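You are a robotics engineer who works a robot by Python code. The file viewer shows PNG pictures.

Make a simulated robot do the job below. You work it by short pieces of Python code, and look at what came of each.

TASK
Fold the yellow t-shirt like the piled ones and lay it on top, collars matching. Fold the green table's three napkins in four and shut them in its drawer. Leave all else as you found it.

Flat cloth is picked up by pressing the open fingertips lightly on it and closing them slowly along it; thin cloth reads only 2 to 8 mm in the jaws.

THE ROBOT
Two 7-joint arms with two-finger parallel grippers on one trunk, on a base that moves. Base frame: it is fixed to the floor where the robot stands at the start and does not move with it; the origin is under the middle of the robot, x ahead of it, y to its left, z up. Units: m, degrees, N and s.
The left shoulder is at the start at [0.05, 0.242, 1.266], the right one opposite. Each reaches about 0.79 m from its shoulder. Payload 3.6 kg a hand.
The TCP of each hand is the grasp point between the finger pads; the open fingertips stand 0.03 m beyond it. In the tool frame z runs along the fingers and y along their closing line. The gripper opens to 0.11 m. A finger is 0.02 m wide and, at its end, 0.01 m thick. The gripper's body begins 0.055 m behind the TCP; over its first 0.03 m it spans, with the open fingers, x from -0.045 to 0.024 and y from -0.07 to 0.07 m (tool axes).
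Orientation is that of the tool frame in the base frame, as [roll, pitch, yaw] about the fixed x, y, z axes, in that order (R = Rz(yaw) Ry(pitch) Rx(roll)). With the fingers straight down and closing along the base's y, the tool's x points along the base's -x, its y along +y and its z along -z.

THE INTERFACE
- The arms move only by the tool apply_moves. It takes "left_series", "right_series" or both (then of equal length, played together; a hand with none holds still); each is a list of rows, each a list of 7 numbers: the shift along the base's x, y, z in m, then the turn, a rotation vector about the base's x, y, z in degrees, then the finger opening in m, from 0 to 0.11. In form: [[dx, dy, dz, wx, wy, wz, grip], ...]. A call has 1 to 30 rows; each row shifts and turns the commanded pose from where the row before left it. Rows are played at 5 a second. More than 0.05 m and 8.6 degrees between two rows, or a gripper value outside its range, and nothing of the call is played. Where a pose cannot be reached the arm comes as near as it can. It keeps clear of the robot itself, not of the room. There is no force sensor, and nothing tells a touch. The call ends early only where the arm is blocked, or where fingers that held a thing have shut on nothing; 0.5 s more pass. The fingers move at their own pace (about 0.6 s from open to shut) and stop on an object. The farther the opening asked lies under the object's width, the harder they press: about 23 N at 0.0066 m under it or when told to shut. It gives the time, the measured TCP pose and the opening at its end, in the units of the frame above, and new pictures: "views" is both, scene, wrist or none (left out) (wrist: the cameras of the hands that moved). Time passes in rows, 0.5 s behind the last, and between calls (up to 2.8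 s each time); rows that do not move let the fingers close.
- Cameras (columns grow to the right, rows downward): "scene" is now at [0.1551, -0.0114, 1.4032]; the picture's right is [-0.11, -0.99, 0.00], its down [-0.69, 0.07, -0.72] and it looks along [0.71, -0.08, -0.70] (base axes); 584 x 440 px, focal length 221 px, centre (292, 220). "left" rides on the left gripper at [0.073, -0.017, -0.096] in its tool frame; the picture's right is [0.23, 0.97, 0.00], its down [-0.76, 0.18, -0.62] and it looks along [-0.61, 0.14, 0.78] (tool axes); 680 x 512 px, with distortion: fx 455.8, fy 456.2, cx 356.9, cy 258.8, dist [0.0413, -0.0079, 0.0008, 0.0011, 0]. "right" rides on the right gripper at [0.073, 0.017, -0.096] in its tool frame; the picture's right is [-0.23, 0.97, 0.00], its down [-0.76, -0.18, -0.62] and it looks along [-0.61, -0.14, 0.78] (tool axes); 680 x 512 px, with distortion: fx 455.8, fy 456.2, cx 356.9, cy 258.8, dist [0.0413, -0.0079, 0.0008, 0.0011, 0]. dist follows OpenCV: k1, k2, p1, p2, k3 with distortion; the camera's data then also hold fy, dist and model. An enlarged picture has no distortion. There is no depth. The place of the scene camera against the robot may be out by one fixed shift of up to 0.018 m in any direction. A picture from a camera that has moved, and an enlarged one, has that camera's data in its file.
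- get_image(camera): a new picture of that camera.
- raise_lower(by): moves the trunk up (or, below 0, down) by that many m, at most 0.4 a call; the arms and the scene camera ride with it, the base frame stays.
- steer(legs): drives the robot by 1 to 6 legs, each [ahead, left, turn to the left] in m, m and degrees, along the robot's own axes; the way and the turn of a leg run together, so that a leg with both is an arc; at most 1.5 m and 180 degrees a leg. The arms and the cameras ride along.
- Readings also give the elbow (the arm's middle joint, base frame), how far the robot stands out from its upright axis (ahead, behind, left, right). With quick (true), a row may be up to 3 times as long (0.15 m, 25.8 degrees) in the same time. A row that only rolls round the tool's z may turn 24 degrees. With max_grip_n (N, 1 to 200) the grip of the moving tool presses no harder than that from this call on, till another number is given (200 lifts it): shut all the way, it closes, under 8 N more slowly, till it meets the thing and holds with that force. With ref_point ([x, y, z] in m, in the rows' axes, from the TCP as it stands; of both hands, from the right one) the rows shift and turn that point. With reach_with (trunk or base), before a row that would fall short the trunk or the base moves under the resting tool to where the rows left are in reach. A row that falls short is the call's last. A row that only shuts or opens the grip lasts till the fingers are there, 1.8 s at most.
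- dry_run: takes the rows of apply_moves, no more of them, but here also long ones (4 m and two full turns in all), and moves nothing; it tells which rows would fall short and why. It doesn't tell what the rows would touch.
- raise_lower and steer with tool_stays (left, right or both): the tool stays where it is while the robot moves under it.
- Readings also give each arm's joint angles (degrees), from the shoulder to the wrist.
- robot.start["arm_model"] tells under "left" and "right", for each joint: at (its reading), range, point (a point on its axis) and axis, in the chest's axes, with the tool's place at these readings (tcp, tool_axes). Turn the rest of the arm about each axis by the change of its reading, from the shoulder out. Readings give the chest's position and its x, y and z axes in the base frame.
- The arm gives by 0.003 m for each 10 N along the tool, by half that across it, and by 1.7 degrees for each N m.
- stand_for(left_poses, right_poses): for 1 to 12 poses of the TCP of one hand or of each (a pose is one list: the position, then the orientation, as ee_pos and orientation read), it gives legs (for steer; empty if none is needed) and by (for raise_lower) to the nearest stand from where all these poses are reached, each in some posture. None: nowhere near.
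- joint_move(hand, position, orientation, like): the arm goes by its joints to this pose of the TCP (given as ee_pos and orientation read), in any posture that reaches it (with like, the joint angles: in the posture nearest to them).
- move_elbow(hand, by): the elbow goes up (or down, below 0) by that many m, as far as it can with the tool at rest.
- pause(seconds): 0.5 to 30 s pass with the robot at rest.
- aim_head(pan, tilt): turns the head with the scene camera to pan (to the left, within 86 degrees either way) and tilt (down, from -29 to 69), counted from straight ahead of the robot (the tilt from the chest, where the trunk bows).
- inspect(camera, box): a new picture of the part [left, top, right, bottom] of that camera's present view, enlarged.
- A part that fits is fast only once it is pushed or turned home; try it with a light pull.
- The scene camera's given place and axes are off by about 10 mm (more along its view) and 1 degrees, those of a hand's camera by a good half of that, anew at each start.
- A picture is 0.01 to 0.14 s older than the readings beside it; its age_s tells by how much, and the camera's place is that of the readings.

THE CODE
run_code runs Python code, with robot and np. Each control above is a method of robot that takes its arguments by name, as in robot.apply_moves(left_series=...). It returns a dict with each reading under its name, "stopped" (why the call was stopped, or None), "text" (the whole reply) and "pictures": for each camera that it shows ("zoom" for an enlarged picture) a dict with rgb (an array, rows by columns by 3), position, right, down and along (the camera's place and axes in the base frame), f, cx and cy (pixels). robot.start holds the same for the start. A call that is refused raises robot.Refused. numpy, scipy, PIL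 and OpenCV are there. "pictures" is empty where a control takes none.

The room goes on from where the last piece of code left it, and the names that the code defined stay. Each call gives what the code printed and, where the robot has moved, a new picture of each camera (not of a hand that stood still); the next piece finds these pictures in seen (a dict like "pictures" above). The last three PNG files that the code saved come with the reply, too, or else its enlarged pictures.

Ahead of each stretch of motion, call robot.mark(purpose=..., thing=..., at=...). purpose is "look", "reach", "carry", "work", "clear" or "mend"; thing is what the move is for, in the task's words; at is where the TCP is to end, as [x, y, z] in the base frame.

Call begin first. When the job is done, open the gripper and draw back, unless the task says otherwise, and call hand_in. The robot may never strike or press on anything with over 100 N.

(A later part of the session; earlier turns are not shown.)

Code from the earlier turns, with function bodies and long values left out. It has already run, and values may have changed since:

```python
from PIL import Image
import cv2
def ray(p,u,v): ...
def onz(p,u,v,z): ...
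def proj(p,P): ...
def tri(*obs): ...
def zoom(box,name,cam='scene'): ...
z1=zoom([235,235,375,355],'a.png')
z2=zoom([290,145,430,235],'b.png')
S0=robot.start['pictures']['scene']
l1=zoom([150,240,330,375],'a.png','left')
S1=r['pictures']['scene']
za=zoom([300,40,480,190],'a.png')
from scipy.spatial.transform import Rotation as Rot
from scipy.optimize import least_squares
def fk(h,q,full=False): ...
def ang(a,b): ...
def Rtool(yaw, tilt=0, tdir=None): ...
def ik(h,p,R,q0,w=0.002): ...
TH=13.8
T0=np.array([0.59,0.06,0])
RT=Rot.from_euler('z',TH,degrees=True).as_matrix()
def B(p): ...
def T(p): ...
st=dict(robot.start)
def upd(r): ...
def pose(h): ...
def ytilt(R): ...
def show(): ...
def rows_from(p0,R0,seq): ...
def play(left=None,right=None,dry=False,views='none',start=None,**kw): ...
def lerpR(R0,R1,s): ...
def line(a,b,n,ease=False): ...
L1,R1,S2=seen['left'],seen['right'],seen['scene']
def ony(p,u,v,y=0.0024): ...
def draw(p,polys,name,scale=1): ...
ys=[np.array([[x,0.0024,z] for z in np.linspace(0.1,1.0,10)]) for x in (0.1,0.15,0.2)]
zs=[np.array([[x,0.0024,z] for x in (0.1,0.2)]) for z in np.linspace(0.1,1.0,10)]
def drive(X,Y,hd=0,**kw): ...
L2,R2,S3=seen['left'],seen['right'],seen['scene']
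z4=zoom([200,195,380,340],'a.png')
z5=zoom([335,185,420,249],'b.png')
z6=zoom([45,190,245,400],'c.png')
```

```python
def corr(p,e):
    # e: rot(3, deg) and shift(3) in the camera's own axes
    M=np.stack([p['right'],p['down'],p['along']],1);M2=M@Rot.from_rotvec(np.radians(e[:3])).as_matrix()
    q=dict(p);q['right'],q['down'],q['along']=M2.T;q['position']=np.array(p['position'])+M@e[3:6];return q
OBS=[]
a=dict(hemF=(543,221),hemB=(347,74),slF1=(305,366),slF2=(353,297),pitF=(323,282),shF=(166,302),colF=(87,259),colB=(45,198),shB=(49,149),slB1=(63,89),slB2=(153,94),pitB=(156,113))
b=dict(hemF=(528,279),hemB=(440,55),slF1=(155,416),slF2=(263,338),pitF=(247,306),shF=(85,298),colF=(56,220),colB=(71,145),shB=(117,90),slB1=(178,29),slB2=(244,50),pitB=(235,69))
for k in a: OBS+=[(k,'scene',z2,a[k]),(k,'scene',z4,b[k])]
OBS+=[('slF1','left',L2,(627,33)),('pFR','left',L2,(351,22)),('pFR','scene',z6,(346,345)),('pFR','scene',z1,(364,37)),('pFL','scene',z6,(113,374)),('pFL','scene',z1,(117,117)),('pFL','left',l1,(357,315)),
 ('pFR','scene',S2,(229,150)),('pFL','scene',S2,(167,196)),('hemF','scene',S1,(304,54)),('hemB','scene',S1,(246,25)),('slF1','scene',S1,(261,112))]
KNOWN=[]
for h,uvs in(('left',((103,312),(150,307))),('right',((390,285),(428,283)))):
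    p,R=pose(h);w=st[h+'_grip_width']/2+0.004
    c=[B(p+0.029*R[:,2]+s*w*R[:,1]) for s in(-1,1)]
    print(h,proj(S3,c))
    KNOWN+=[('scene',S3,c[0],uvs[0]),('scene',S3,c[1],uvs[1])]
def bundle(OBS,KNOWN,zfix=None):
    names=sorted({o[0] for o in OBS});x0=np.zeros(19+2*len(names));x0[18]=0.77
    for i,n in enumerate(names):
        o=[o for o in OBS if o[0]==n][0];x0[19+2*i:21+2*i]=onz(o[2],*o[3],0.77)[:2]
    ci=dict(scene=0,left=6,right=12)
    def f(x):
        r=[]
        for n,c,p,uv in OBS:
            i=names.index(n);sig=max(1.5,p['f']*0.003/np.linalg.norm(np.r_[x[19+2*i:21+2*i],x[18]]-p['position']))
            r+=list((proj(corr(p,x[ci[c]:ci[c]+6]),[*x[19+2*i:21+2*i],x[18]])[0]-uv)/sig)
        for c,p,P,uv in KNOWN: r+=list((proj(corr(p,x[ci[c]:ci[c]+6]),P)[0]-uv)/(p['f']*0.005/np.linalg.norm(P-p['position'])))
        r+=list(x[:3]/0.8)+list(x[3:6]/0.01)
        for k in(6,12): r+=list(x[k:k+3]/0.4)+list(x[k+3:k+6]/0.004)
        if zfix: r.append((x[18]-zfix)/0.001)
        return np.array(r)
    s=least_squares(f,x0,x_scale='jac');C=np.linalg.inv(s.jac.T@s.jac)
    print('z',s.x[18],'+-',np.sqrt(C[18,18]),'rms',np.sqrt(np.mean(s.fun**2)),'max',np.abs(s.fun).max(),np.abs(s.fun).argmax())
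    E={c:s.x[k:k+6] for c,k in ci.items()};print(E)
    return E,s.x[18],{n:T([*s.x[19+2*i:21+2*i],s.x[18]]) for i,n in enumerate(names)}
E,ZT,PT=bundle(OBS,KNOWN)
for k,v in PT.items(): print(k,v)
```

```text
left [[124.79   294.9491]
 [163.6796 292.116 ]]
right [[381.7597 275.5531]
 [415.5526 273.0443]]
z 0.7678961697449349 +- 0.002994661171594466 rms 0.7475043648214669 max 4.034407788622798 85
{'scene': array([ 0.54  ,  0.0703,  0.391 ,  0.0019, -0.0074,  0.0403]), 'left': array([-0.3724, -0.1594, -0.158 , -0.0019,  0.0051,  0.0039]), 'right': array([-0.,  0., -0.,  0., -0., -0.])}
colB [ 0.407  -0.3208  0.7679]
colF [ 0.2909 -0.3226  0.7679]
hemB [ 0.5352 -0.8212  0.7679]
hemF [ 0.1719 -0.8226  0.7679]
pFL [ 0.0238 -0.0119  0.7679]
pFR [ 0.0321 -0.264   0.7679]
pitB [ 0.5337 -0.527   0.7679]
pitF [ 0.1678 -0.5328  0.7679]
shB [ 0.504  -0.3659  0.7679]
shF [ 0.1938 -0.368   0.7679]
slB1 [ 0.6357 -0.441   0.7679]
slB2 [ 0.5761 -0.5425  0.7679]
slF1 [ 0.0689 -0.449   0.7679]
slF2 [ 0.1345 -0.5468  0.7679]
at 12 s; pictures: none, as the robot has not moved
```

```python
def sub(p,box):
    s=min(584/(box[2]-box[0]),440/(box[3]-box[1]));q=dict(p);q['f']=p['f']*s
    q['cx']=(p['cx']-(box[0]+box[2])/2)*s+292;q['cy']=(p['cy']-(box[1]+box[3])/2)*s+220;return q
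zp0=sub(S0,[360,125,440,185])
cs=lambda p:corr(p,E['scene'])
for n,u0,u1 in (('farL',(105,145),(63,103)),('farR',(290,105),(333,77)),('shR',(488,218),(503,300)),('colL',(360,282),(271,364)),('shL',(280,272),(172,330)),('botL',(272,313),(158,377)),('botcol',(355,309),(266,395)),('apex',(240,152),(234,139)),('tableBR',(281,86),(388,32))):
    X,e=tri((cs(zp0),*u0),(cs(z5),*u1));print(n,T(X),e,T(onz(cs(z5),*u1,ZT+0.035)))
for uv in((52,375),(496,326),(155,204),(391,190)): print(T(onz(cs(S3),*uv,ZT)))
cl=lambda p:corr(p,E['left'])
print([T(onz(cl(L2),*uv,ZT)) for uv in((170,0),(679,128))],[T(onz(R2,*uv,ZT)) for uv in((0,157),(600,4))])
print('bench',[T(onz(R2,*uv,z)) for z in (0.72,0.76) for uv in((459,60),(485,330))],tri((R2,459,60),(cs(S3),412,339))[0], T(tri((R2,459,60),(cs(S3),412,339))[0]))
def topview(p,name,X=(-0.05,0.78),Y=(0.05,-1.25),z=None,res=0.0016,grid=0.1,marks=()):
    z=ZT if z is None else z
    xs=np.arange(X[1],X[0],-res);ys=np.arange(Y[0],Y[1],-res)
    G=np.stack(np.meshgrid(xs,ys,indexing='ij')+[np.full((len(xs),len(ys)),z)] if isinstance(np.meshgrid(xs,ys),list) else (*np.meshgrid(xs,ys,indexing='ij'),np.full((len(xs),len(ys)),z)),-1).reshape(-1,3)
    W=G@RT.T+T0;uv=proj(p,W).astype(np.float32)
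    uv[(W-p['position'])@p['along']<0.02]=-10
    uv=uv.reshape(len(xs),len(ys),2)
    im=cv2.remap(p['rgb'],uv[...,0],uv[...,1],cv2.INTER_CUBIC)
    ov=im.copy()
    for x in np.arange(np.ceil(X[0]/grid)*grid,X[1],grid):
        i=int(round((X[1]-x)/res));cv2.line(ov,(0,i),(im.shape[1],i),(255,255,255),1);cv2.putText(im,'%.2f'%x,(2,i-2),0,0.4,(255,255,255),1);cv2.putText(ov,'%.2f'%x,(2,i-2),0,0.4,(255,255,255),1)
    for y in np.arange(np.floor(Y[0]/grid)*grid,Y[1],-grid):
        j=int(round((Y[0]-y)/res));cv2.line(ov,(j,0),(j,im.shape[0]),(255,255,255),1);cv2.putText(im,'%.2f'%y,(j+2,12),0,0.4,(255,255,255),1);cv2.putText(ov,'%.2f'%y,(j+2,12),0,0.4,(255,255,255),1)
    im=cv2.addWeighted(im,0.75,ov,0.25,0)
    for m in marks: cv2.drawMarker(im,(int(round((Y[0]-m[1])/res)),int(round((X[1]-m[0])/res))),(255,0,0),cv2.MARKER_CROSS,9,1)
    if name: Image.fromarray(im).save(name)
    return im
topview(cs(S3),'a.png');
```

```text
farL [ 0.5823 -0.8515  0.8041] [0.0011, 0.0011] [ 0.5821 -0.852   0.8029]
farR [ 0.5846 -1.0305  0.8093] [0.0002, 0.0002] [ 0.5935 -1.0358  0.8029]
shR [ 0.3805 -1.0444  0.8039] [0.0013, 0.0013] [ 0.3798 -1.0451  0.8029]
colL [ 0.3511 -0.9043  0.7955] [0.0001, 0.0001] [ 0.3442 -0.8999  0.8029]
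shL [ 0.381  -0.8595  0.7962] [0.0005, 0.0005] [ 0.3739 -0.856   0.8029]
botL [ 0.3698 -0.8532  0.7708] [0.0002, 0.0002] [ 0.3406 -0.8376  0.8029]
botcol [ 0.3465 -0.9045  0.7763] [0.0002, 0.0002] [ 0.3229 -0.8892  0.8029]
apex [ 0.5407 -0.9503  0.8   ] [0.0014, 0.0014] [ 0.535  -0.9481  0.8029]
tableBR [ 0.693  -1.1277  0.7667] [0.0003, 0.0003] [ 0.6411 -1.094   0.8029]
[ 0.0125 -0.001   0.7679]
[ 0.0239 -1.128   0.7679]
[0.6799 0.005  0.7679]
[ 0.6879 -1.1227  0.7679]
[array([ 0.0188, -0.1426,  0.7679]), array([ 0.0165, -0.5304,  0.7679])] [array([ 0.0148, -0.5052,  0.7679]), array([ 0.0189, -0.97  ,  0.7679])]
bench [array([-0.0089, -0.8832,  0.72  ]), array([-0.341 , -0.8855,  0.72  ]), array([ 0.0035, -0.8772,  0.76  ]), array([-0.2949, -0.8794,  0.76  ])] [ 0.8077 -0.7882  0.781 ] [ 0.0091 -0.8757  0.781 ]
at 12 s; pictures: a.png
```

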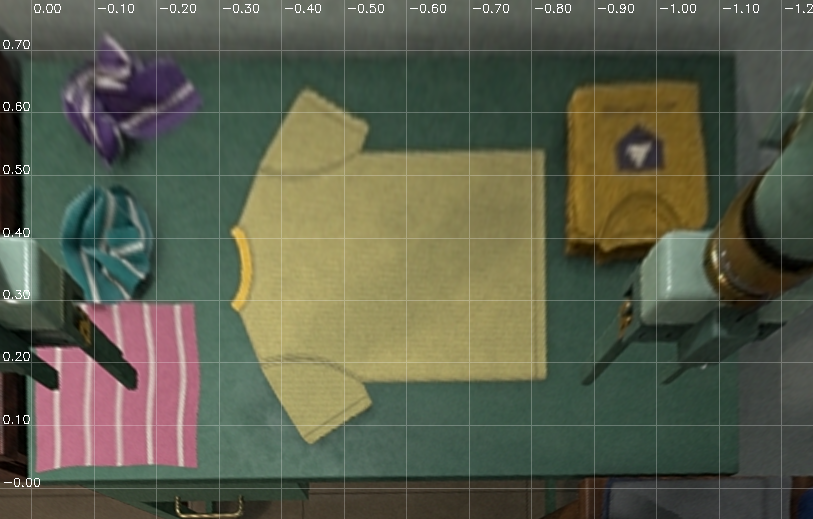

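```python
robot.mark(purpose='reach',thing='yellow t-shirt',at=st['left_ee_pos'])
r=upd(robot.raise_lower(by=-0.22,tool_stays='both'));show()
lz=zoom([590,0,680,68],'a.png','left')
```

```text
t 15.5 stopped None | robot T [-0.3821 -0.5414] 0.0 chest T [-0.2723 -0.5404  1.0492] bow 17.3 trunk [-0.16, 0.603] [0.52, 0.32, 0.57, 0.57]
left tcp [ 0.0393 -0.2677  1.0206] tip [ 0.0392 -0.2676  0.9906] (np.float64(-0.1), np.float64(0.1), np.float64(135.0)) grip 0.0689 q [138.1, 62.8, -91.4, 122.7, 164.1, -130.9, -69.7] elbow [-0.1103 -0.0339  1.1301]
right tcp [ 0.0409 -0.8076  1.0201] tip [ 0.0409 -0.8076  0.9901] (np.float64(0.2), np.float64(0.1), np.float64(0.0)) grip 0.0691 q [136.7, 62.6, -89.6, 123.1, -111.7, 131.5, 16.0] elbow [-0.1039 -1.0444  1.1269]
at 16 s; pictures: scene, a.png
```

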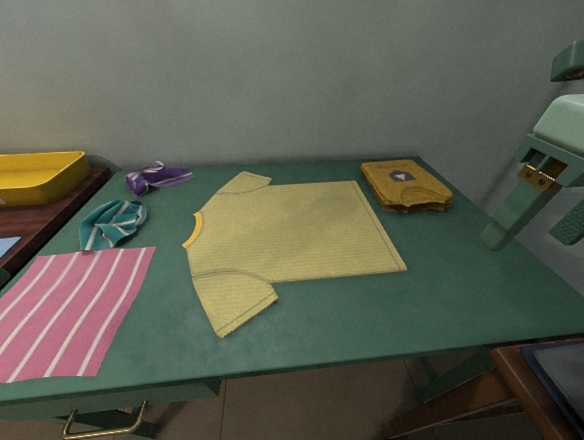

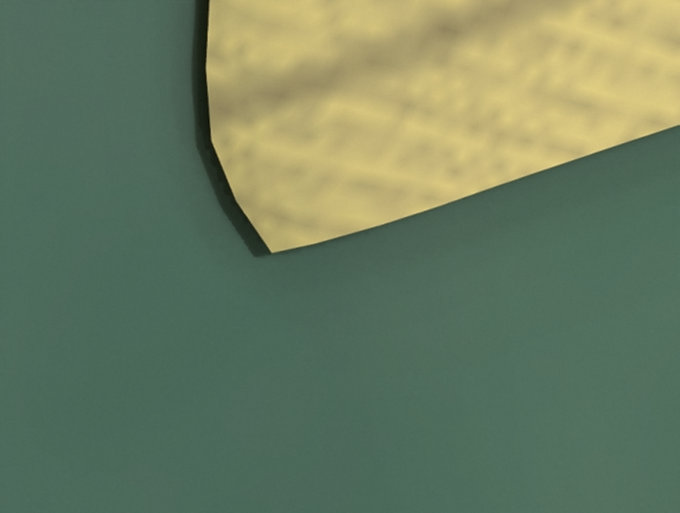

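```python
S4=seen['scene']
L3=robot.get_image(camera='left')['pictures']['left'];R3=robot.get_image(camera='right')['pictures']['right']
x,y,hd=st['robot x, y, heading'];Rr=Rot.from_euler('z',hd,degrees=True).as_matrix()
rb=lambda P:np.array(P)@Rr.T+[x,y,0]
ys=[rb([[xx,0,z] for z in np.linspace(0.3,1.0,8)]) for xx in (0.1,0.15,0.2)]
zs=[rb([[xx,0,z] for xx in (0.1,0.2)]) for z in np.linspace(0.3,1.0,8)]
draw(L3,ys+zs,'a.png');draw(R3,ys+zs,'b.png')
z7=zoom([170,160,420,345],'c.png')
```

```text
at 16 s; pictures: a.png, b.png, c.png
```

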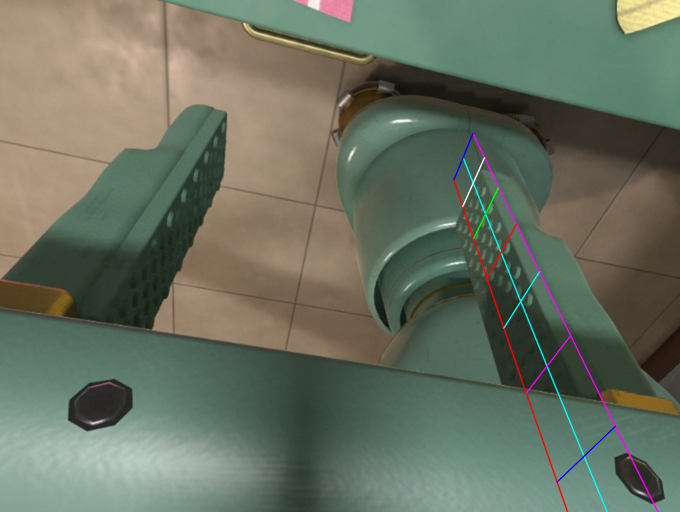

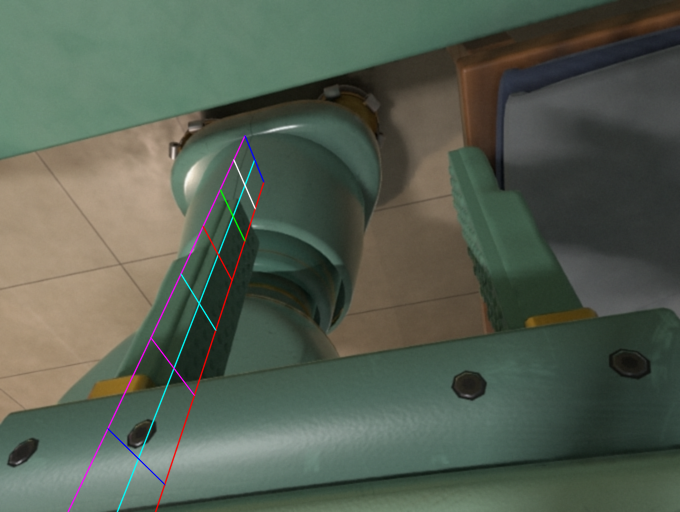

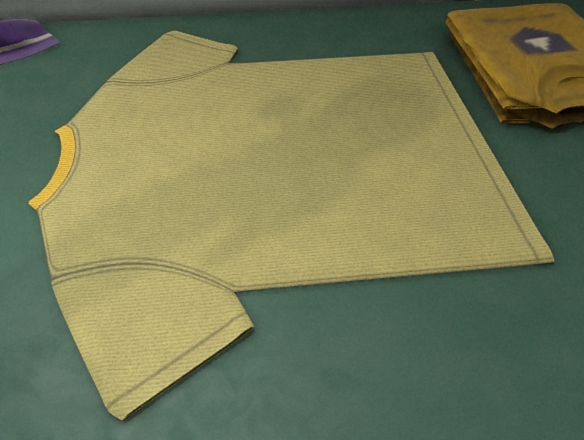

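```python
c=dict(hemF=(554,262),hemB=(434,52),slF1=(122,419),slF2=(254,326),pitF=(235,291),shF=(51,281),colF=(29,202),colB=(55,130),shB=(105,83),slB1=(174,30),slB2=(238,47),pitB=(231,63))
for k in c: OBS.append((k,'scene',z7,c[k]))
OBS+=[('pFR','scene',S4,(97,376)),('pBR','scene',S4,(155,246)),('pBR','scene',z6,(394,166)),('pBR','scene',S1,(180,112))]
def corr(p,e):
    M=np.stack([p['right'],p['down'],p['along']],1);M2=M@Rot.from_rotvec(np.radians(e[:3])).as_matrix()
    q=dict(p);q['right'],q['down'],q['along']=M2.T;q['position']=np.array(p['position'])+M@e[3:6]+(e[6:9] if len(e)>6 else 0);return q
def bundle(OBS,KNOWN,zfix=None):
    names=sorted({o[0] for o in OBS});N=22;x0=np.zeros(N+2*len(names));x0[21]=0.77
    for i,n in enumerate(names):
        o=[o for o in OBS if o[0]==n][0];x0[N+2*i:N+2+2*i]=onz(o[2],*o[3],0.77)[:2]
    ci=dict(scene=slice(0,9),left=slice(9,15),right=slice(15,21))
    def f(x):
        r=[]
        for n,c,p,uv in OBS:
            i=names.index(n);P=np.r_[x[N+2*i:N+2+2*i],x[21]];sig=max(1.5,p['f']*0.002/np.linalg.norm(P-p['position']))
            r+=list((proj(corr(p,x[ci[c]]),P)[0]-uv)/sig)
        for c,p,P,uv in KNOWN: r+=list((proj(corr(p,x[ci[c]]),P)[0]-uv)/(p['f']*0.004/np.linalg.norm(P-p['position'])))
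        r+=list(x[:3]/0.8)+list(x[3:6]/[0.007,0.007,0.02])+list(x[6:9]/0.01)
        for k in(9,15): r+=list(x[k:k+3]/0.4)+list(x[k+3:k+6]/[0.004,0.004,0.008])
        if zfix: r.append((x[21]-zfix)/0.001)
        return np.array(r)
    s=least_squares(f,x0,x_scale='jac');C=np.linalg.inv(s.jac.T@s.jac)
    print('z',s.x[21],'+-',np.sqrt(C[21,21]),'rms',np.sqrt(np.mean(s.fun**2)),'max',np.abs(s.fun).max(),np.abs(s.fun).argmax(),2*len(OBS))
    E={c:s.x[k] for c,k in ci.items()};print(E)
    return E,s.x[21],{n:T([*s.x[N+2*i:N+2+2*i],s.x[21]]) for i,n in enumerate(names)}
E,ZT,PT=bundle(OBS,KNOWN)
for k,v in PT.items(): print(k,v)
print('bench foot',T(onz(cs(S2),327,173,0)),T(onz(cs(S3),362,413,0)),T(onz(cs(za),108,394,0)))
zoom([340,330,500,440],'a.png');
Image.fromarray(cv2.resize(L3['rgb'][80:260,200:560],None,fx=2.5,fy=2.5,interpolation=cv2.INTER_CUBIC)).save('b.png')
```

```text
z 0.7628171679327621 +- 0.0024381996891804435 rms 0.6479645731453291 max 2.2619298172849844 63 104
{'scene': array([ 0.3929,  0.2616,  0.5326, -0.0008, -0.004 ,  0.0324,  0.0108,
       -0.0004, -0.0051]), 'left': array([-0.1569, -0.1381, -0.4556, -0.0009,  0.0033,  0.0064]), 'right': array([ 0., -0., -0., -0., -0.,  0.])}
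colB [ 0.4096 -0.3225  0.7628]
colF [ 0.2937 -0.3236  0.7628]
hemB [ 0.5363 -0.8245  0.7628]
hemF [ 0.1725 -0.8241  0.7628]
pBR [ 0.2948 -0.2611  0.7628]
pFL [ 0.0271 -0.0115  0.7628]
pFR [ 0.0347 -0.2645  0.7628]
pitB [ 0.5359 -0.531   0.7628]
pitF [ 0.1693 -0.5332  0.7628]
shB [ 0.5052 -0.367   0.7628]
shF [ 0.1958 -0.3688  0.7628]
slB1 [ 0.6381 -0.4449  0.7628]
slB2 [ 0.5776 -0.545   0.7628]
slF1 [ 0.0712 -0.4491  0.7628]
slF2 [ 0.1356 -0.5474  0.7628]
bench foot [-0.0218 -0.9135  0.    ] [-0.0379 -0.8958  0.    ] [-0.0302 -0.9059 -0.    ]
at 16 s; pictures: a.png, b.png
```

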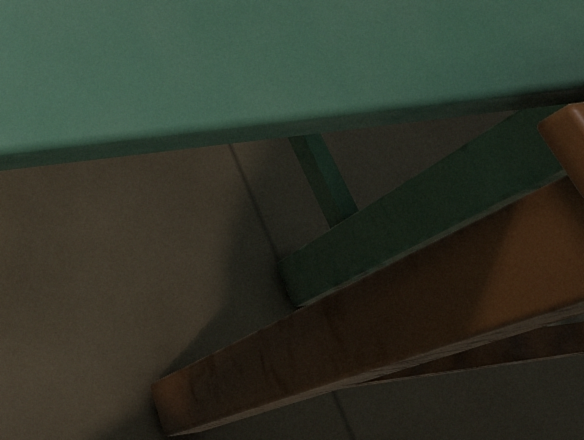

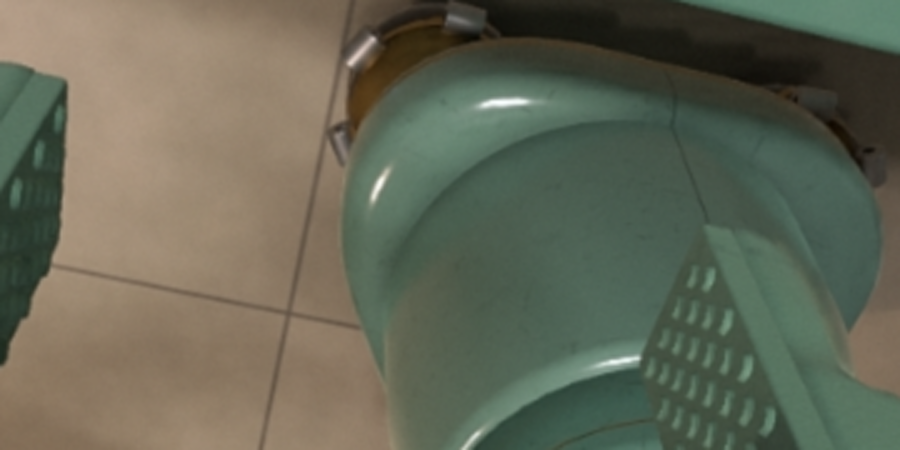

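```python
def tp(tip,R,g): return (np.array(tip,float)-0.03*R[:,2],R,g)
def cur(h,g=None):
    p,R=pose(h);return (p,R,st[h+'_grip_width'] if g is None else g)
def tip(h):
    p,R=pose(h);return p+0.03*R[:,2]
gl=np.array([0.099,-0.461]);gr=np.array([0.186,-0.794])
robot.mark(purpose='reach',thing='yellow t-shirt, near sleeve and hem corner',at=B([*gl,ZT+0.03]).tolist())
drive(-0.28,-0.58,0);show()
sq=dict(left=line(cur('left'),tp([*gl,ZT+0.045],Rtool(0),0.042),8,True),right=line(cur('right'),tp([*gr,ZT+0.045],Rtool(0),0.042),8,True))
play(**sq,dry=True)
```

```text
t 17.8 stopped None | robot T [-0.2757 -0.5787] 0.2 chest T [-0.1703 -0.5788  1.0489] bow 17.3 trunk [-0.163, 0.6] [0.52, 0.31, 0.57, 0.57]
left tcp [ 0.1411 -0.306   1.0201] tip [ 0.141  -0.3059  0.9901] (np.float64(-0.1), np.float64(0.1), np.float64(135.0)) grip 0.0689 q [138.1, 62.8, -91.4, 122.8, 164.0, -130.9, -69.7] elbow [-0.0094 -0.0718  1.1291]
right tcp [ 0.1429 -0.8467  1.02  ] tip [ 0.1429 -0.8467  0.99  ] (np.float64(0.2), np.float64(0.0), np.float64(-90.0)) grip 0.0691 q [136.6, 62.6, -89.6, 123.1, -111.7, 131.5, 15.9] elbow [-0.0024 -1.0836  1.1269]
every row is in reach
at 18 s; pictures: scene, right, left
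```

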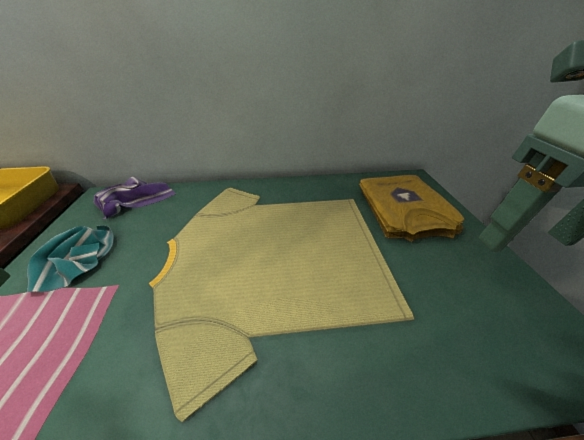

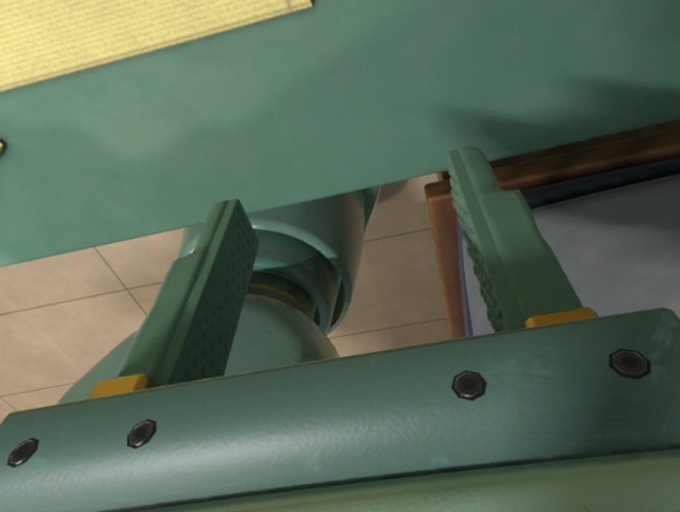

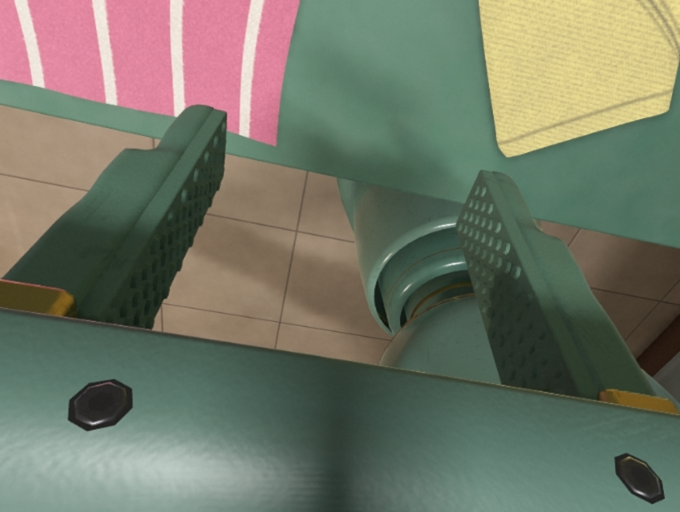

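```python
L4,R4,S5=seen['left'],seen['right'],seen['scene']
OBS+=[('slF1','left',L4,(507,157)),('slF2','left',L4,(669,111)),('pFR','left',L4,(277,146)),('hemF','right',R4,(312,7))]
play(**sq);show()
```

```text
t 20.0 stopped None | robot T [-0.2757 -0.5787] 0.2 chest T [-0.1707 -0.5789  1.0491] bow 17.3 trunk [-0.163, 0.6] [0.56, 0.31, 0.47, 0.54]
left tcp [ 0.0983 -0.4613  0.8383] tip [ 0.0984 -0.4612  0.8083] (np.float64(0.0), np.float64(0.1), np.float64(45.0)) grip 0.0438 q [109.5, 36.6, -95.7, 135.9, 120.4, -103.6, -48.5] elbow [ 0.1139 -0.173   1.0509]
right tcp [ 0.1856 -0.794   0.8377] tip [ 0.1857 -0.7941  0.8077] (np.float64(-0.0), np.float64(0.3), np.float64(-45.0)) grip 0.0409 q [108.2, 53.6, -94.3, 123.3, -124.8, 105.1, 36.8] elbow [ 0.0585 -1.0534  1.045 ]
at 20 s; pictures: scene, right, left
```

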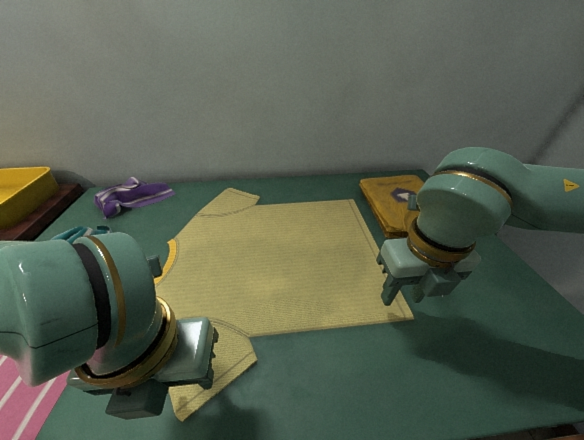

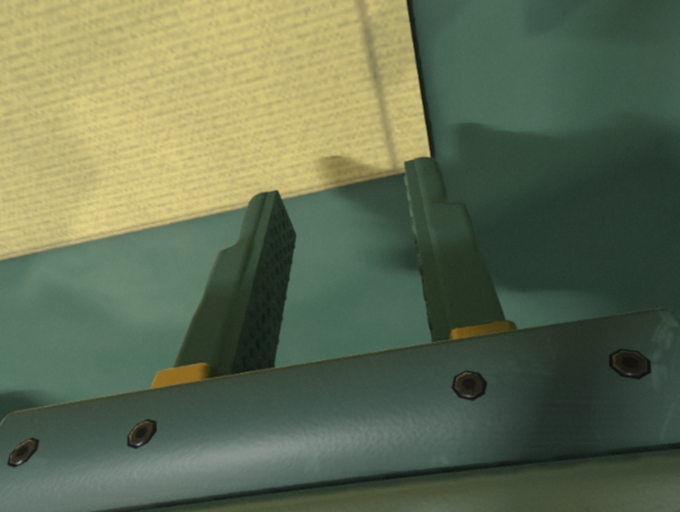

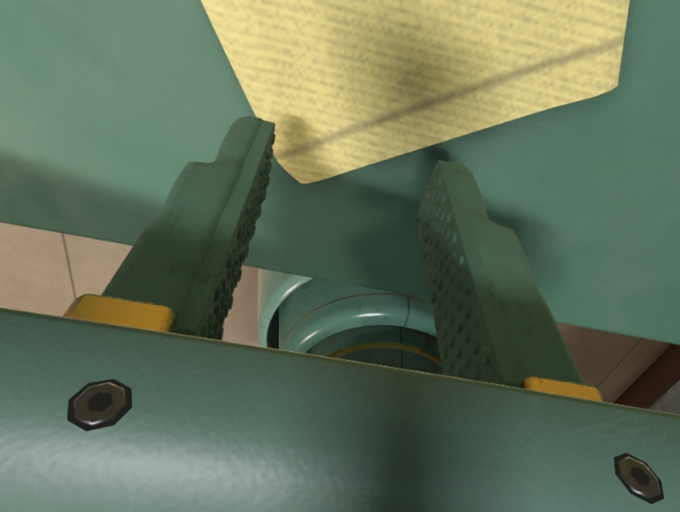

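```python
L5,R5,S6=seen['left'],seen['right'],seen['scene']
l5=zoom([220,90,500,250],'a.png','left');r5=zoom([220,120,480,270],'b.png','right')
s6=zoom([360,230,490,330],'c.png')
def toolcam(p,h):
    P=np.array(st[h+'_ee_pos']);R=Rot.from_euler('xyz',st[h+'_orientation'],degrees=True).as_matrix()
    q=dict(p);q['position']=R.T@(p['position']-P)
    for k in('right','down','along'): q[k]=R.T@p[k]
    return q
TC=dict(left=toolcam(L5,'left'),right=toolcam(R5,'right'));tl5=toolcam(l5,'left');tr5=toolcam(r5,'right')
print(TC['left']['position'],TC['right']['position'])
for h,w in(('left',0.0438),('right',0.0409)):
    print(proj(TC[h],[[a,s*w/2,0.03] for s in(-1,1) for a in(0.01,-0.01)]))
```

```text
[ 0.0734 -0.0165 -0.0958] [ 0.0738  0.0167 -0.0955]
[[289.8678 154.0042]
 [281.4408 209.6418]
 [429.7456 183.3992]
 [410.5028 234.4312]]
[[286.5482 184.7426]
 [305.581  235.6636]
 [416.9867 157.033 ]
 [425.9634 212.2753]]
at 20 s; pictures: a.png, b.png, c.png
```

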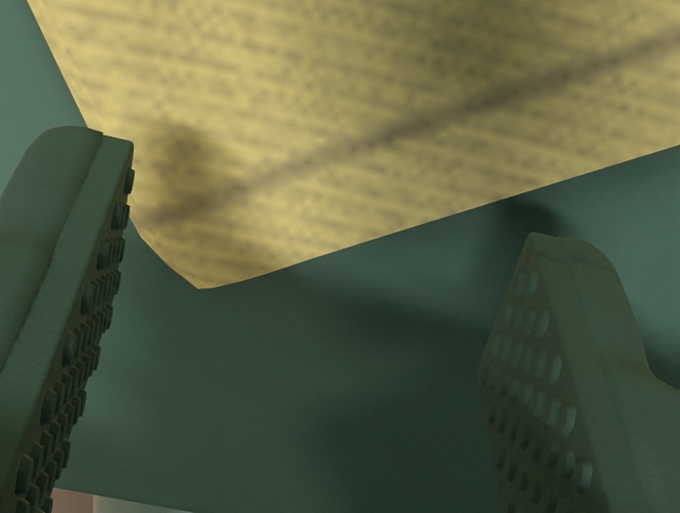

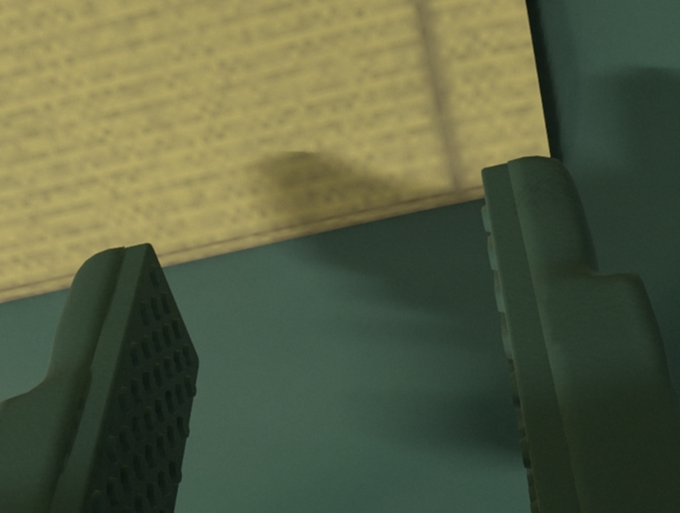

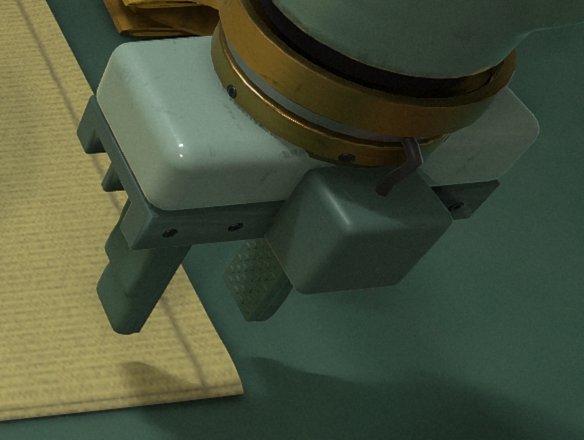

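```python
OBS+=[('slF1','left',l5,(198,289)),('slF2','left',L5,(618,87))]
FT=[('left',tl5,0.0438,-1,1,(133,142)),('left',tl5,0.0438,1,1,(530,234)),('left',tl5,0.0438,1,-1,(476,368)),
('right',tr5,0.0409,-1,1,(150,243)),('right',tr5,0.0409,-1,-1,(199,361)),('right',tr5,0.0409,1,1,(482,169)),
('left',TC['left'],0.0689,-1,1,(227,112)),('left',TC['left'],0.0689,1,1,(483,171)),('left',TC['left'],0.11,-1,1,(143,92)),('left',TC['left'],0.11,1,1,(550,185)),('left',TC['left'],0.11,1,-1,(518,239)),
('right',TC['right'],0.0691,-1,1,(238,200)),('right',TC['right'],0.0691,1,1,(449,152)),('right',TC['right'],0.11,-1,1,(180,212)),('right',TC['right'],0.11,-1,-1,(207,254)),('right',TC['right'],0.11,1,1,(516,136))]
BO=[('left',-1,0,(99,404)),('left',1,0,(638,477)),('right',-1,0,(141,433)),('right',1,0,(468,385)),('right',-1,1,(21,451)),('right',1,1,(630,363))]
p,R=pose('right');w=0.0409/2+0.005
KNOWN+=[('scene',s6,B(p+0.0295*R[:,2]-w*R[:,1]-0.009*R[:,0]),(126,332)),('scene',s6,B(p+0.0295*R[:,2]+w*R[:,1]-0.009*R[:,0]),(260,320))]
def bundle(OBS,KNOWN,zfix=None):
    names=sorted({o[0] for o in OBS});N=34;x0=np.zeros(N+2*len(names));x0[21]=0.77;x0[22:28]=[0.024,0.02,0.045,-0.06,0.01,0.0005]
    for i,n in enumerate(names):
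        o=[o for o in OBS if o[0]==n][0];x0[N+2*i:N+2+2*i]=onz(o[2],*o[3],0.77)[:2]
    ci=dict(scene=slice(0,9),left=slice(9,15),right=slice(15,21));off=dict(left=slice(28,31),right=slice(31,34))
    def f(x):
        r=[]
        for n,c,p,uv in OBS:
            i=names.index(n);P=np.r_[x[N+2*i:N+2+2*i],x[21]];sig=max(1.5,p['f']*0.002/np.linalg.norm(P-p['position']))
            if c!='scene': P=P-x[off[c]]
            r+=list((proj(corr(p,x[ci[c]]),P)[0]-uv)/sig)
        for c,p,P,uv in KNOWN: r+=list((proj(corr(p,x[ci[c]]),P)[0]-uv)/(p['f']*0.004/np.linalg.norm(P-p['position'])))
        for c,p,w,s,a,uv in FT: r+=list((proj(corr(p,x[ci[c]]),[a*x[26],s*(w/2+x[27]),0.03])[0]-uv)/(p['f']*0.0005/0.135))
        for c,s,k,uv in BO: r+=list((proj(corr(TC[c],x[ci[c]]),[x[22],s*x[23+k],x[25]])[0]-uv)/2)
        r+=[(x[22]-0.024)/0.002,(x[26]-0.0095)/0.0007,(x[27]-0.0005)/0.0007]+list(x[28:34]/0.002)
        r+=list(x[:3]/0.8)+list(x[3:6]/[0.007,0.007,0.02])+list(x[6:9]/0.01)
        for k in(9,15): r+=list(x[k:k+3]/0.5)+list(x[k+3:k+6]/[0.004,0.004,0.012])
        if zfix: r.append((x[21]-zfix)/0.001)
        return np.array(r)
    s=least_squares(f,x0,x_scale='jac');C=np.linalg.inv(s.jac.T@s.jac)
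    print('z',s.x[21],'+-',np.sqrt(C[21,21]),'rms',np.sqrt(np.mean(s.fun**2)),'max',np.abs(s.fun).max(),np.abs(s.fun).argmax(),2*len(OBS),s.x[22:34])
    E={c:s.x[k] for c,k in ci.items()};print(E)
    return E,s.x[21],{n:T([*s.x[N+2*i:N+2+2*i],s.x[21]]) for i,n in enumerate(names)}
E,ZT,PT=bundle(OBS,KNOWN)
for k,v in PT.items(): print(k,v)
cr=lambda p:corr(p,E['right'])
for n,a,b in(('slF1',(L4,507,157),(l5,198,289)),('slF2',(L4,669,111),(L5,618,87))):
    X,e=tri((cl(a[0]),*a[1:]),(cl(b[0]),*b[1:]));print(n,T(X),e)
i1=topview(cl(L5),None,X=(0.02,0.22),Y=(-0.36,-0.56),res=0.0005,grid=0.02,marks=[gl+[0,0.022],gl-[0,0.022]])
i2=topview(cr(R5),None,X=(0.08,0.28),Y=(-0.69,-0.89),res=0.0005,grid=0.02,marks=[gr+[0,0.021],gr-[0,0.021]])
Image.fromarray(np.hstack([i1[:400],i2[:400]])).save('a.png')
```

```text
z 0.7642090893195544 +- 0.0017216893108877253 rms 0.6377533685929042 max 2.1584409282632273 63 116 [ 0.0236  0.0247  0.0451 -0.0641  0.0096  0.0008  0.0029 -0.0004  0.0009
  0.0013  0.0006 -0.0002]
{'scene': array([ 0.4276,  0.3125,  0.6618, -0.002 , -0.002 ,  0.0301,  0.0114,
       -0.0019, -0.0043]), 'left': array([ 0.1152, -0.3725, -0.6518,  0.0019,  0.0046,  0.016 ]), 'right': array([-0.2229, -0.2881,  0.4376,  0.0043, -0.0003, -0.0087])}
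colB [ 0.4078 -0.3233  0.7642]
colF [ 0.2918 -0.3242  0.7642]
hemB [ 0.5329 -0.8254  0.7642]
hemF [ 0.1687 -0.8239  0.7642]
pBR [ 0.2934 -0.2615  0.7642]
pFL [ 0.0267 -0.0101  0.7642]
pFR [ 0.0333 -0.2654  0.7642]
pitB [ 0.5334 -0.5321  0.7642]
pitF [ 0.1667 -0.5335  0.7642]
shB [ 0.5032 -0.368   0.7642]
shF [ 0.1937 -0.3692  0.7642]
slB1 [ 0.636  -0.4463  0.7642]
slB2 [ 0.5751 -0.5462  0.7642]
slF1 [ 0.0691 -0.4487  0.7642]
slF2 [ 0.1316 -0.5475  0.7642]
slF1 [ 0.0659 -0.4474  0.763 ] [0.0001, 0.0001]
slF2 [ 0.1283 -0.5455  0.7655] [0.0003, 0.0003]
at 20 s; pictures: a.png
```

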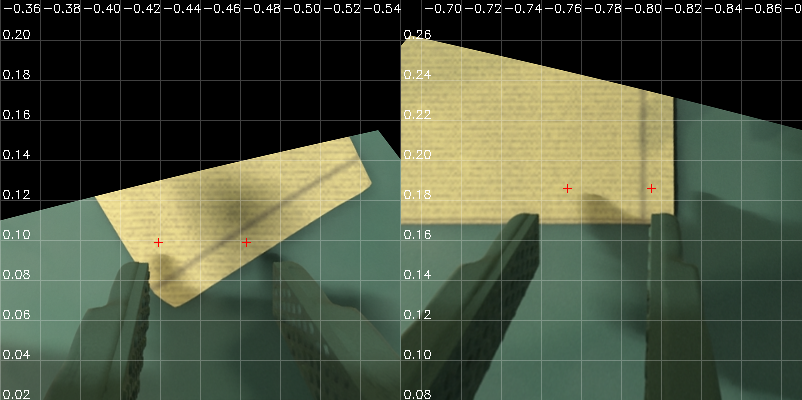

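```python
gl=np.array([0.097,-0.456]);gr=np.array([0.183,-0.793])
sq={}
for h,g in(('left',gl),('right',gr)):
    w=st[h+'_grip_width']
    sq[h]=[tp([*g,z],Rtool(0),0.042) for z in(0.787,0.771,0.763,0.7585)]
play(**sq);show()
```

```text
t 21.4 stopped None | robot T [-0.2757 -0.5787] 0.2 chest T [-0.172  -0.5787  1.0497] bow 17.2 trunk [-0.163, 0.6] [0.56, 0.31, 0.48, 0.54]
left tcp [ 0.097  -0.4561  0.7924] tip [ 0.0971 -0.4563  0.7624] (np.float64(0.1), np.float64(0.4), np.float64(-63.0)) grip 0.0409 q [101.7, 37.8, -98.4, 135.2, 109.9, -101.9, -50.2] elbow [ 0.1092 -0.1679  1.014 ]
right tcp [ 0.1833 -0.7927  0.7936] tip [ 0.1833 -0.7928  0.7636] (np.float64(-0.1), np.float64(0.2), np.float64(-90.0)) grip 0.0411 q [103.6, 52.9, -97.8, 122.3, -127.9, 98.9, 40.1] elbow [ 0.0613 -1.0509  1.027 ]
at 21 s; pictures: scene, right, left
```

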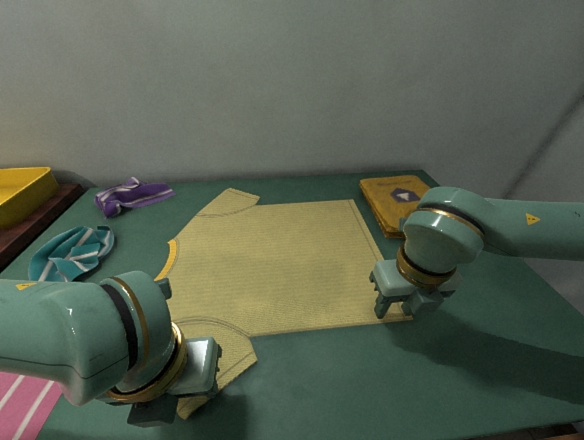

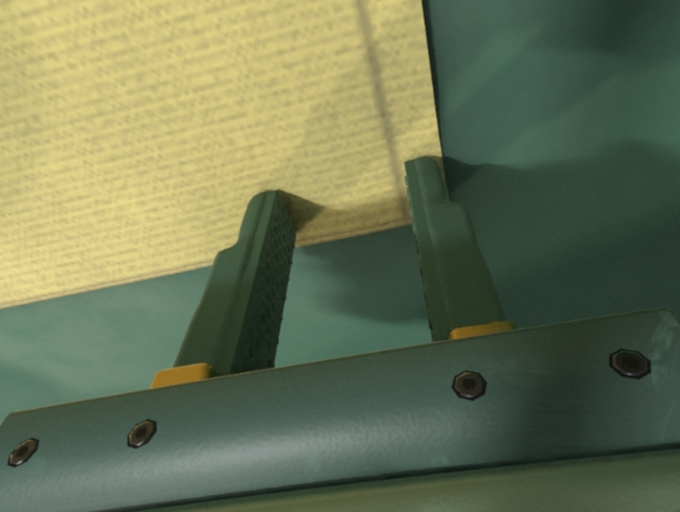

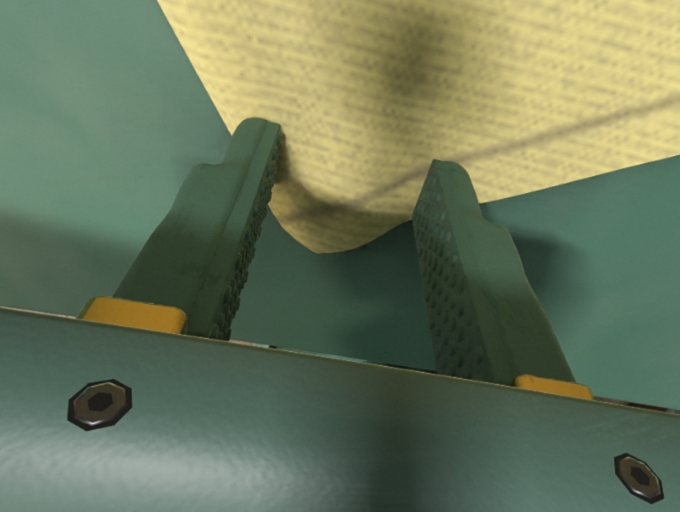

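```python
def raw(left=None,right=None,**kw):
    a={}
    for h,s in(('left',left),('right',right)):
        if s is not None: a[h+'_series']=[[float(x) for x in (*(RT@np.array(r[:3],float)),0,0,0,r[3])] for r in s]
    r=upd(robot.apply_moves(**a,**kw))
    if r['stopped']: print('STOPPED',r['stopped'])
    return r
robot.mark(purpose='work',thing='yellow t-shirt, pinch the near side',at=st['left_ee_pos'])
gs=[0.035,0.029,0.023,0.017,0.012,0.0,0.0]
raw(left=[[0,0,0,g] for g in gs],right=[[0,0.003 if i<6 else 0,0,g] for i,g in enumerate(gs)]);show()
```

```text
t 23.2 stopped None | robot T [-0.2757 -0.5787] 0.2 chest T [-0.1719 -0.579   1.0495] bow 17.2 trunk [-0.163, 0.6] [0.56, 0.31, 0.48, 0.52]
left tcp [ 0.097  -0.4569  0.7925] tip [ 0.0971 -0.4572  0.7625] (np.float64(0.1), np.float64(0.6), np.float64(-71.0)) grip 0.004 q [101.7, 37.8, -98.3, 135.2, 109.9, -101.7, -50.4] elbow [ 0.1081 -0.1677  1.0139]
right tcp [ 0.1831 -0.7758  0.7936] tip [ 0.1832 -0.7759  0.7636] (np.float64(-0.3), np.float64(0.2), np.float64(-64.0)) grip 0.0042 q [103.3, 49.8, -97.3, 121.9, -128.4, 99.6, 42.7] elbow [ 0.0724 -1.0394  1.024 ]
at 23 s; pictures: scene, right, left
```

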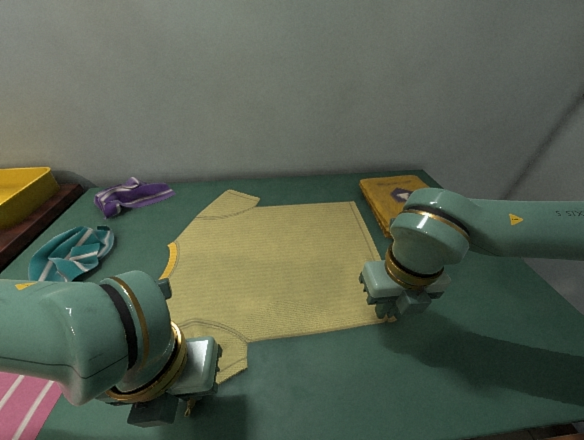

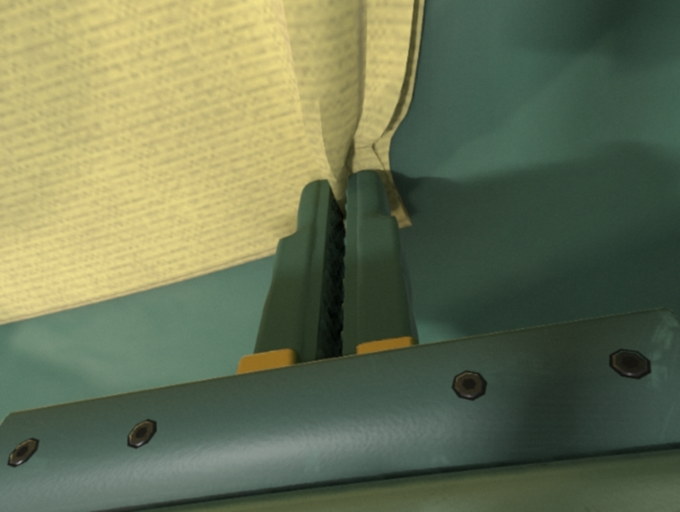

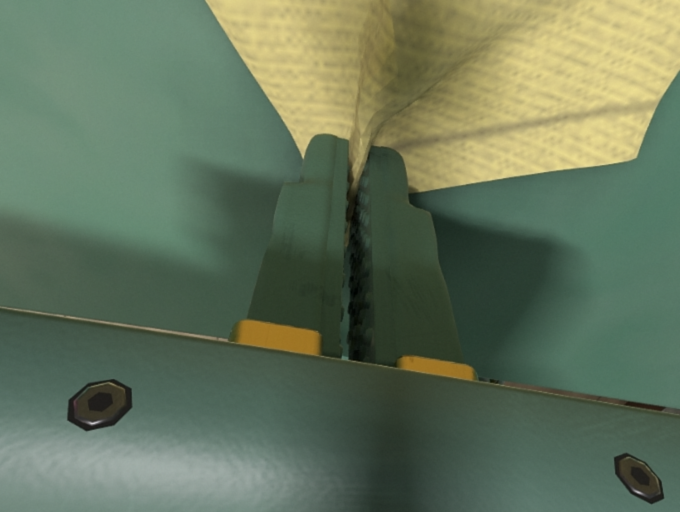

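```python
def sc(): return cs(robot.get_image(camera='scene')['pictures']['scene'])
def tv(name='a.png',X=(0.0,0.72),Y=(-0.25,-1.1),z=None,res=0.001,grid=0.05,marks=(),n=2):
    # sharp top view from enlarged scene pictures
    z=ZT if z is None else z
    s=robot.get_image(camera='scene')['pictures']['scene'];c=cs(s)
    out=[]
    ys=np.linspace(Y[0],Y[1],n+1)
    uv=proj(c,[B([x,y,z]) for x in X for y in Y]);lo=np.clip(uv.min(0),0,[583,439]);hi=np.clip(uv.max(0),1,[584,440])
    k=3;W=np.zeros((440*k,584*k,3),np.uint8);W[:]=cv2.resize(s['rgb'],None,fx=k,fy=k,interpolation=cv2.INTER_CUBIC)
    for u in np.arange(lo[0],hi[0],190):
        for v in np.arange(lo[1],hi[1],140):
            u0=int(min(u,584-194));v0=int(min(v,440-146))
            p=robot.inspect(camera='scene',box=[u0,v0,u0+194,v0+146])['pictures']['zoom'];q=p['f']/s['f']
            M=np.array([[k/q,0,(s['cx']*k)-p['cx']*k/q],[0,k/q,(s['cy']*k)-p['cy']*k/q]])
            cv2.warpAffine(p['rgb'],M,(584*k,440*k),W,cv2.INTER_LINEAR,cv2.BORDER_TRANSPARENT)
    big=dict(c);big.update(rgb=W,f=s['f']*k,cx=s['cx']*k,cy=s['cy']*k)
    topview(big,name,X=X,Y=Y,z=z,res=res,grid=grid,marks=marks);return big
tv();
```

```text
at 23 s; pictures: a.png
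```

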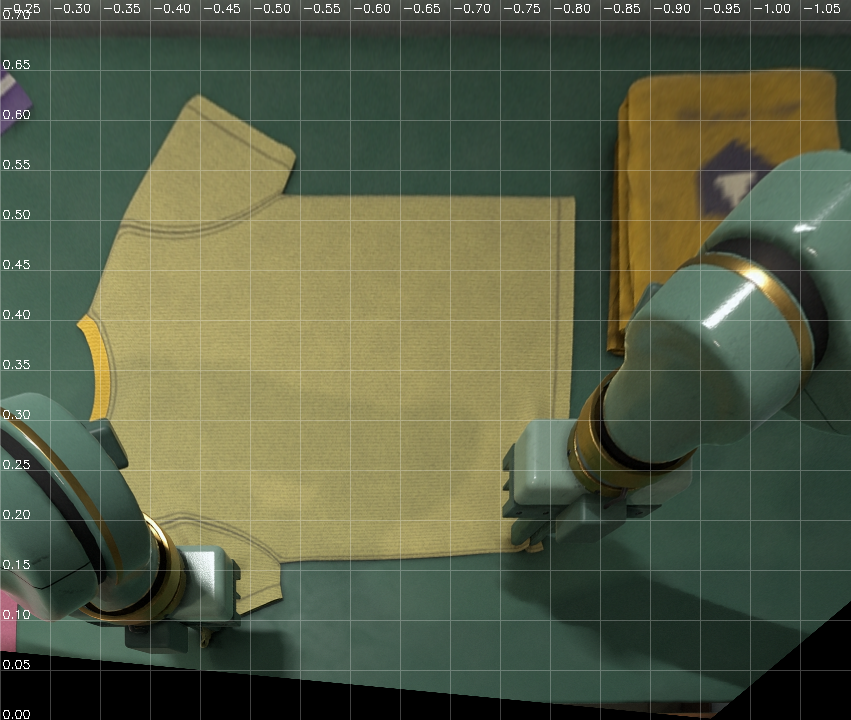

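```python
def arc(p0,p1,H,n,R0,R1,g=0.0,pw=1.0):
    out=[]
    for i in range(1,n+1):
        s=i/n;s=0.6*s+0.4*(3*s*s-2*s**3);a=np.pi*s;u=0.6*(1-np.cos(a))/2+0.4*s
        p=np.array(p0)*(1-u)+np.array(p1)*u+np.array([0,0,H*np.sin(a)**pw if i<n else 0])
        out.append(tp(p,lerpR(R0,R1,u),g))
    return out
pl=np.array([0.397,-0.456,0.777]);pr=np.array([0.311,-0.776,0.776])
sq=dict(left=arc(tip('left'),pl,0.115,16,Rtool(0),Rtool(0)),right=arc(tip('right'),pr,0.058,16,Rtool(0),Rtool(0)))
play(**sq,dry=True)
```

```text
every row is in reach
at 23 s; pictures: scene
```

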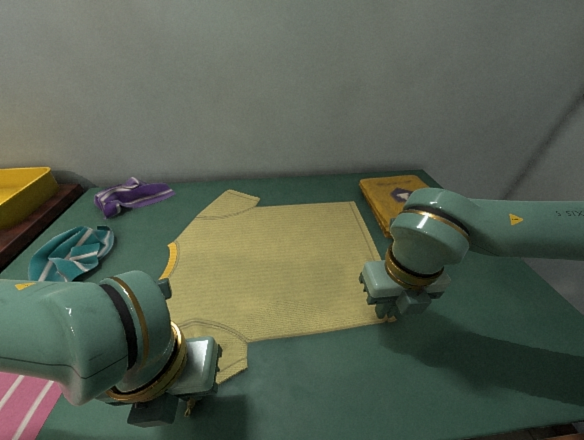

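```python
robot.mark(purpose='work',thing='yellow t-shirt, fold the near side in',at=B(pl+[0,0,0.03]).tolist())
play(**sq);show();tv();
```

```text
t 27.1 stopped None | robot T [-0.2757 -0.5787] 0.2 chest T [-0.1703 -0.5786  1.0493] bow 17.3 trunk [-0.163, 0.6] [0.78, 0.31, 0.35, 0.47]
left tcp [ 0.3973 -0.4553  0.803 ] tip [ 0.3971 -0.455   0.773 ] (np.float64(0.0), np.float64(0.7), np.float64(124.0)) grip 0.0037 q [99.7, 11.9, -84.3, 51.2, 116.2, -108.4, -106.5] elbow [ 0.156  -0.2999  1.0051]
right tcp [ 0.3113 -0.7748  0.8013] tip [ 0.3113 -0.7746  0.7713] (np.float64(0.2), np.float64(0.4), np.float64(90.0)) grip 0.004 q [105.0, 37.5, -96.1, 89.8, -121.7, 98.7, 22.3] elbow [ 0.1151 -0.9859  1.0301]
at 27 s; pictures: scene, right, left, a.png
```

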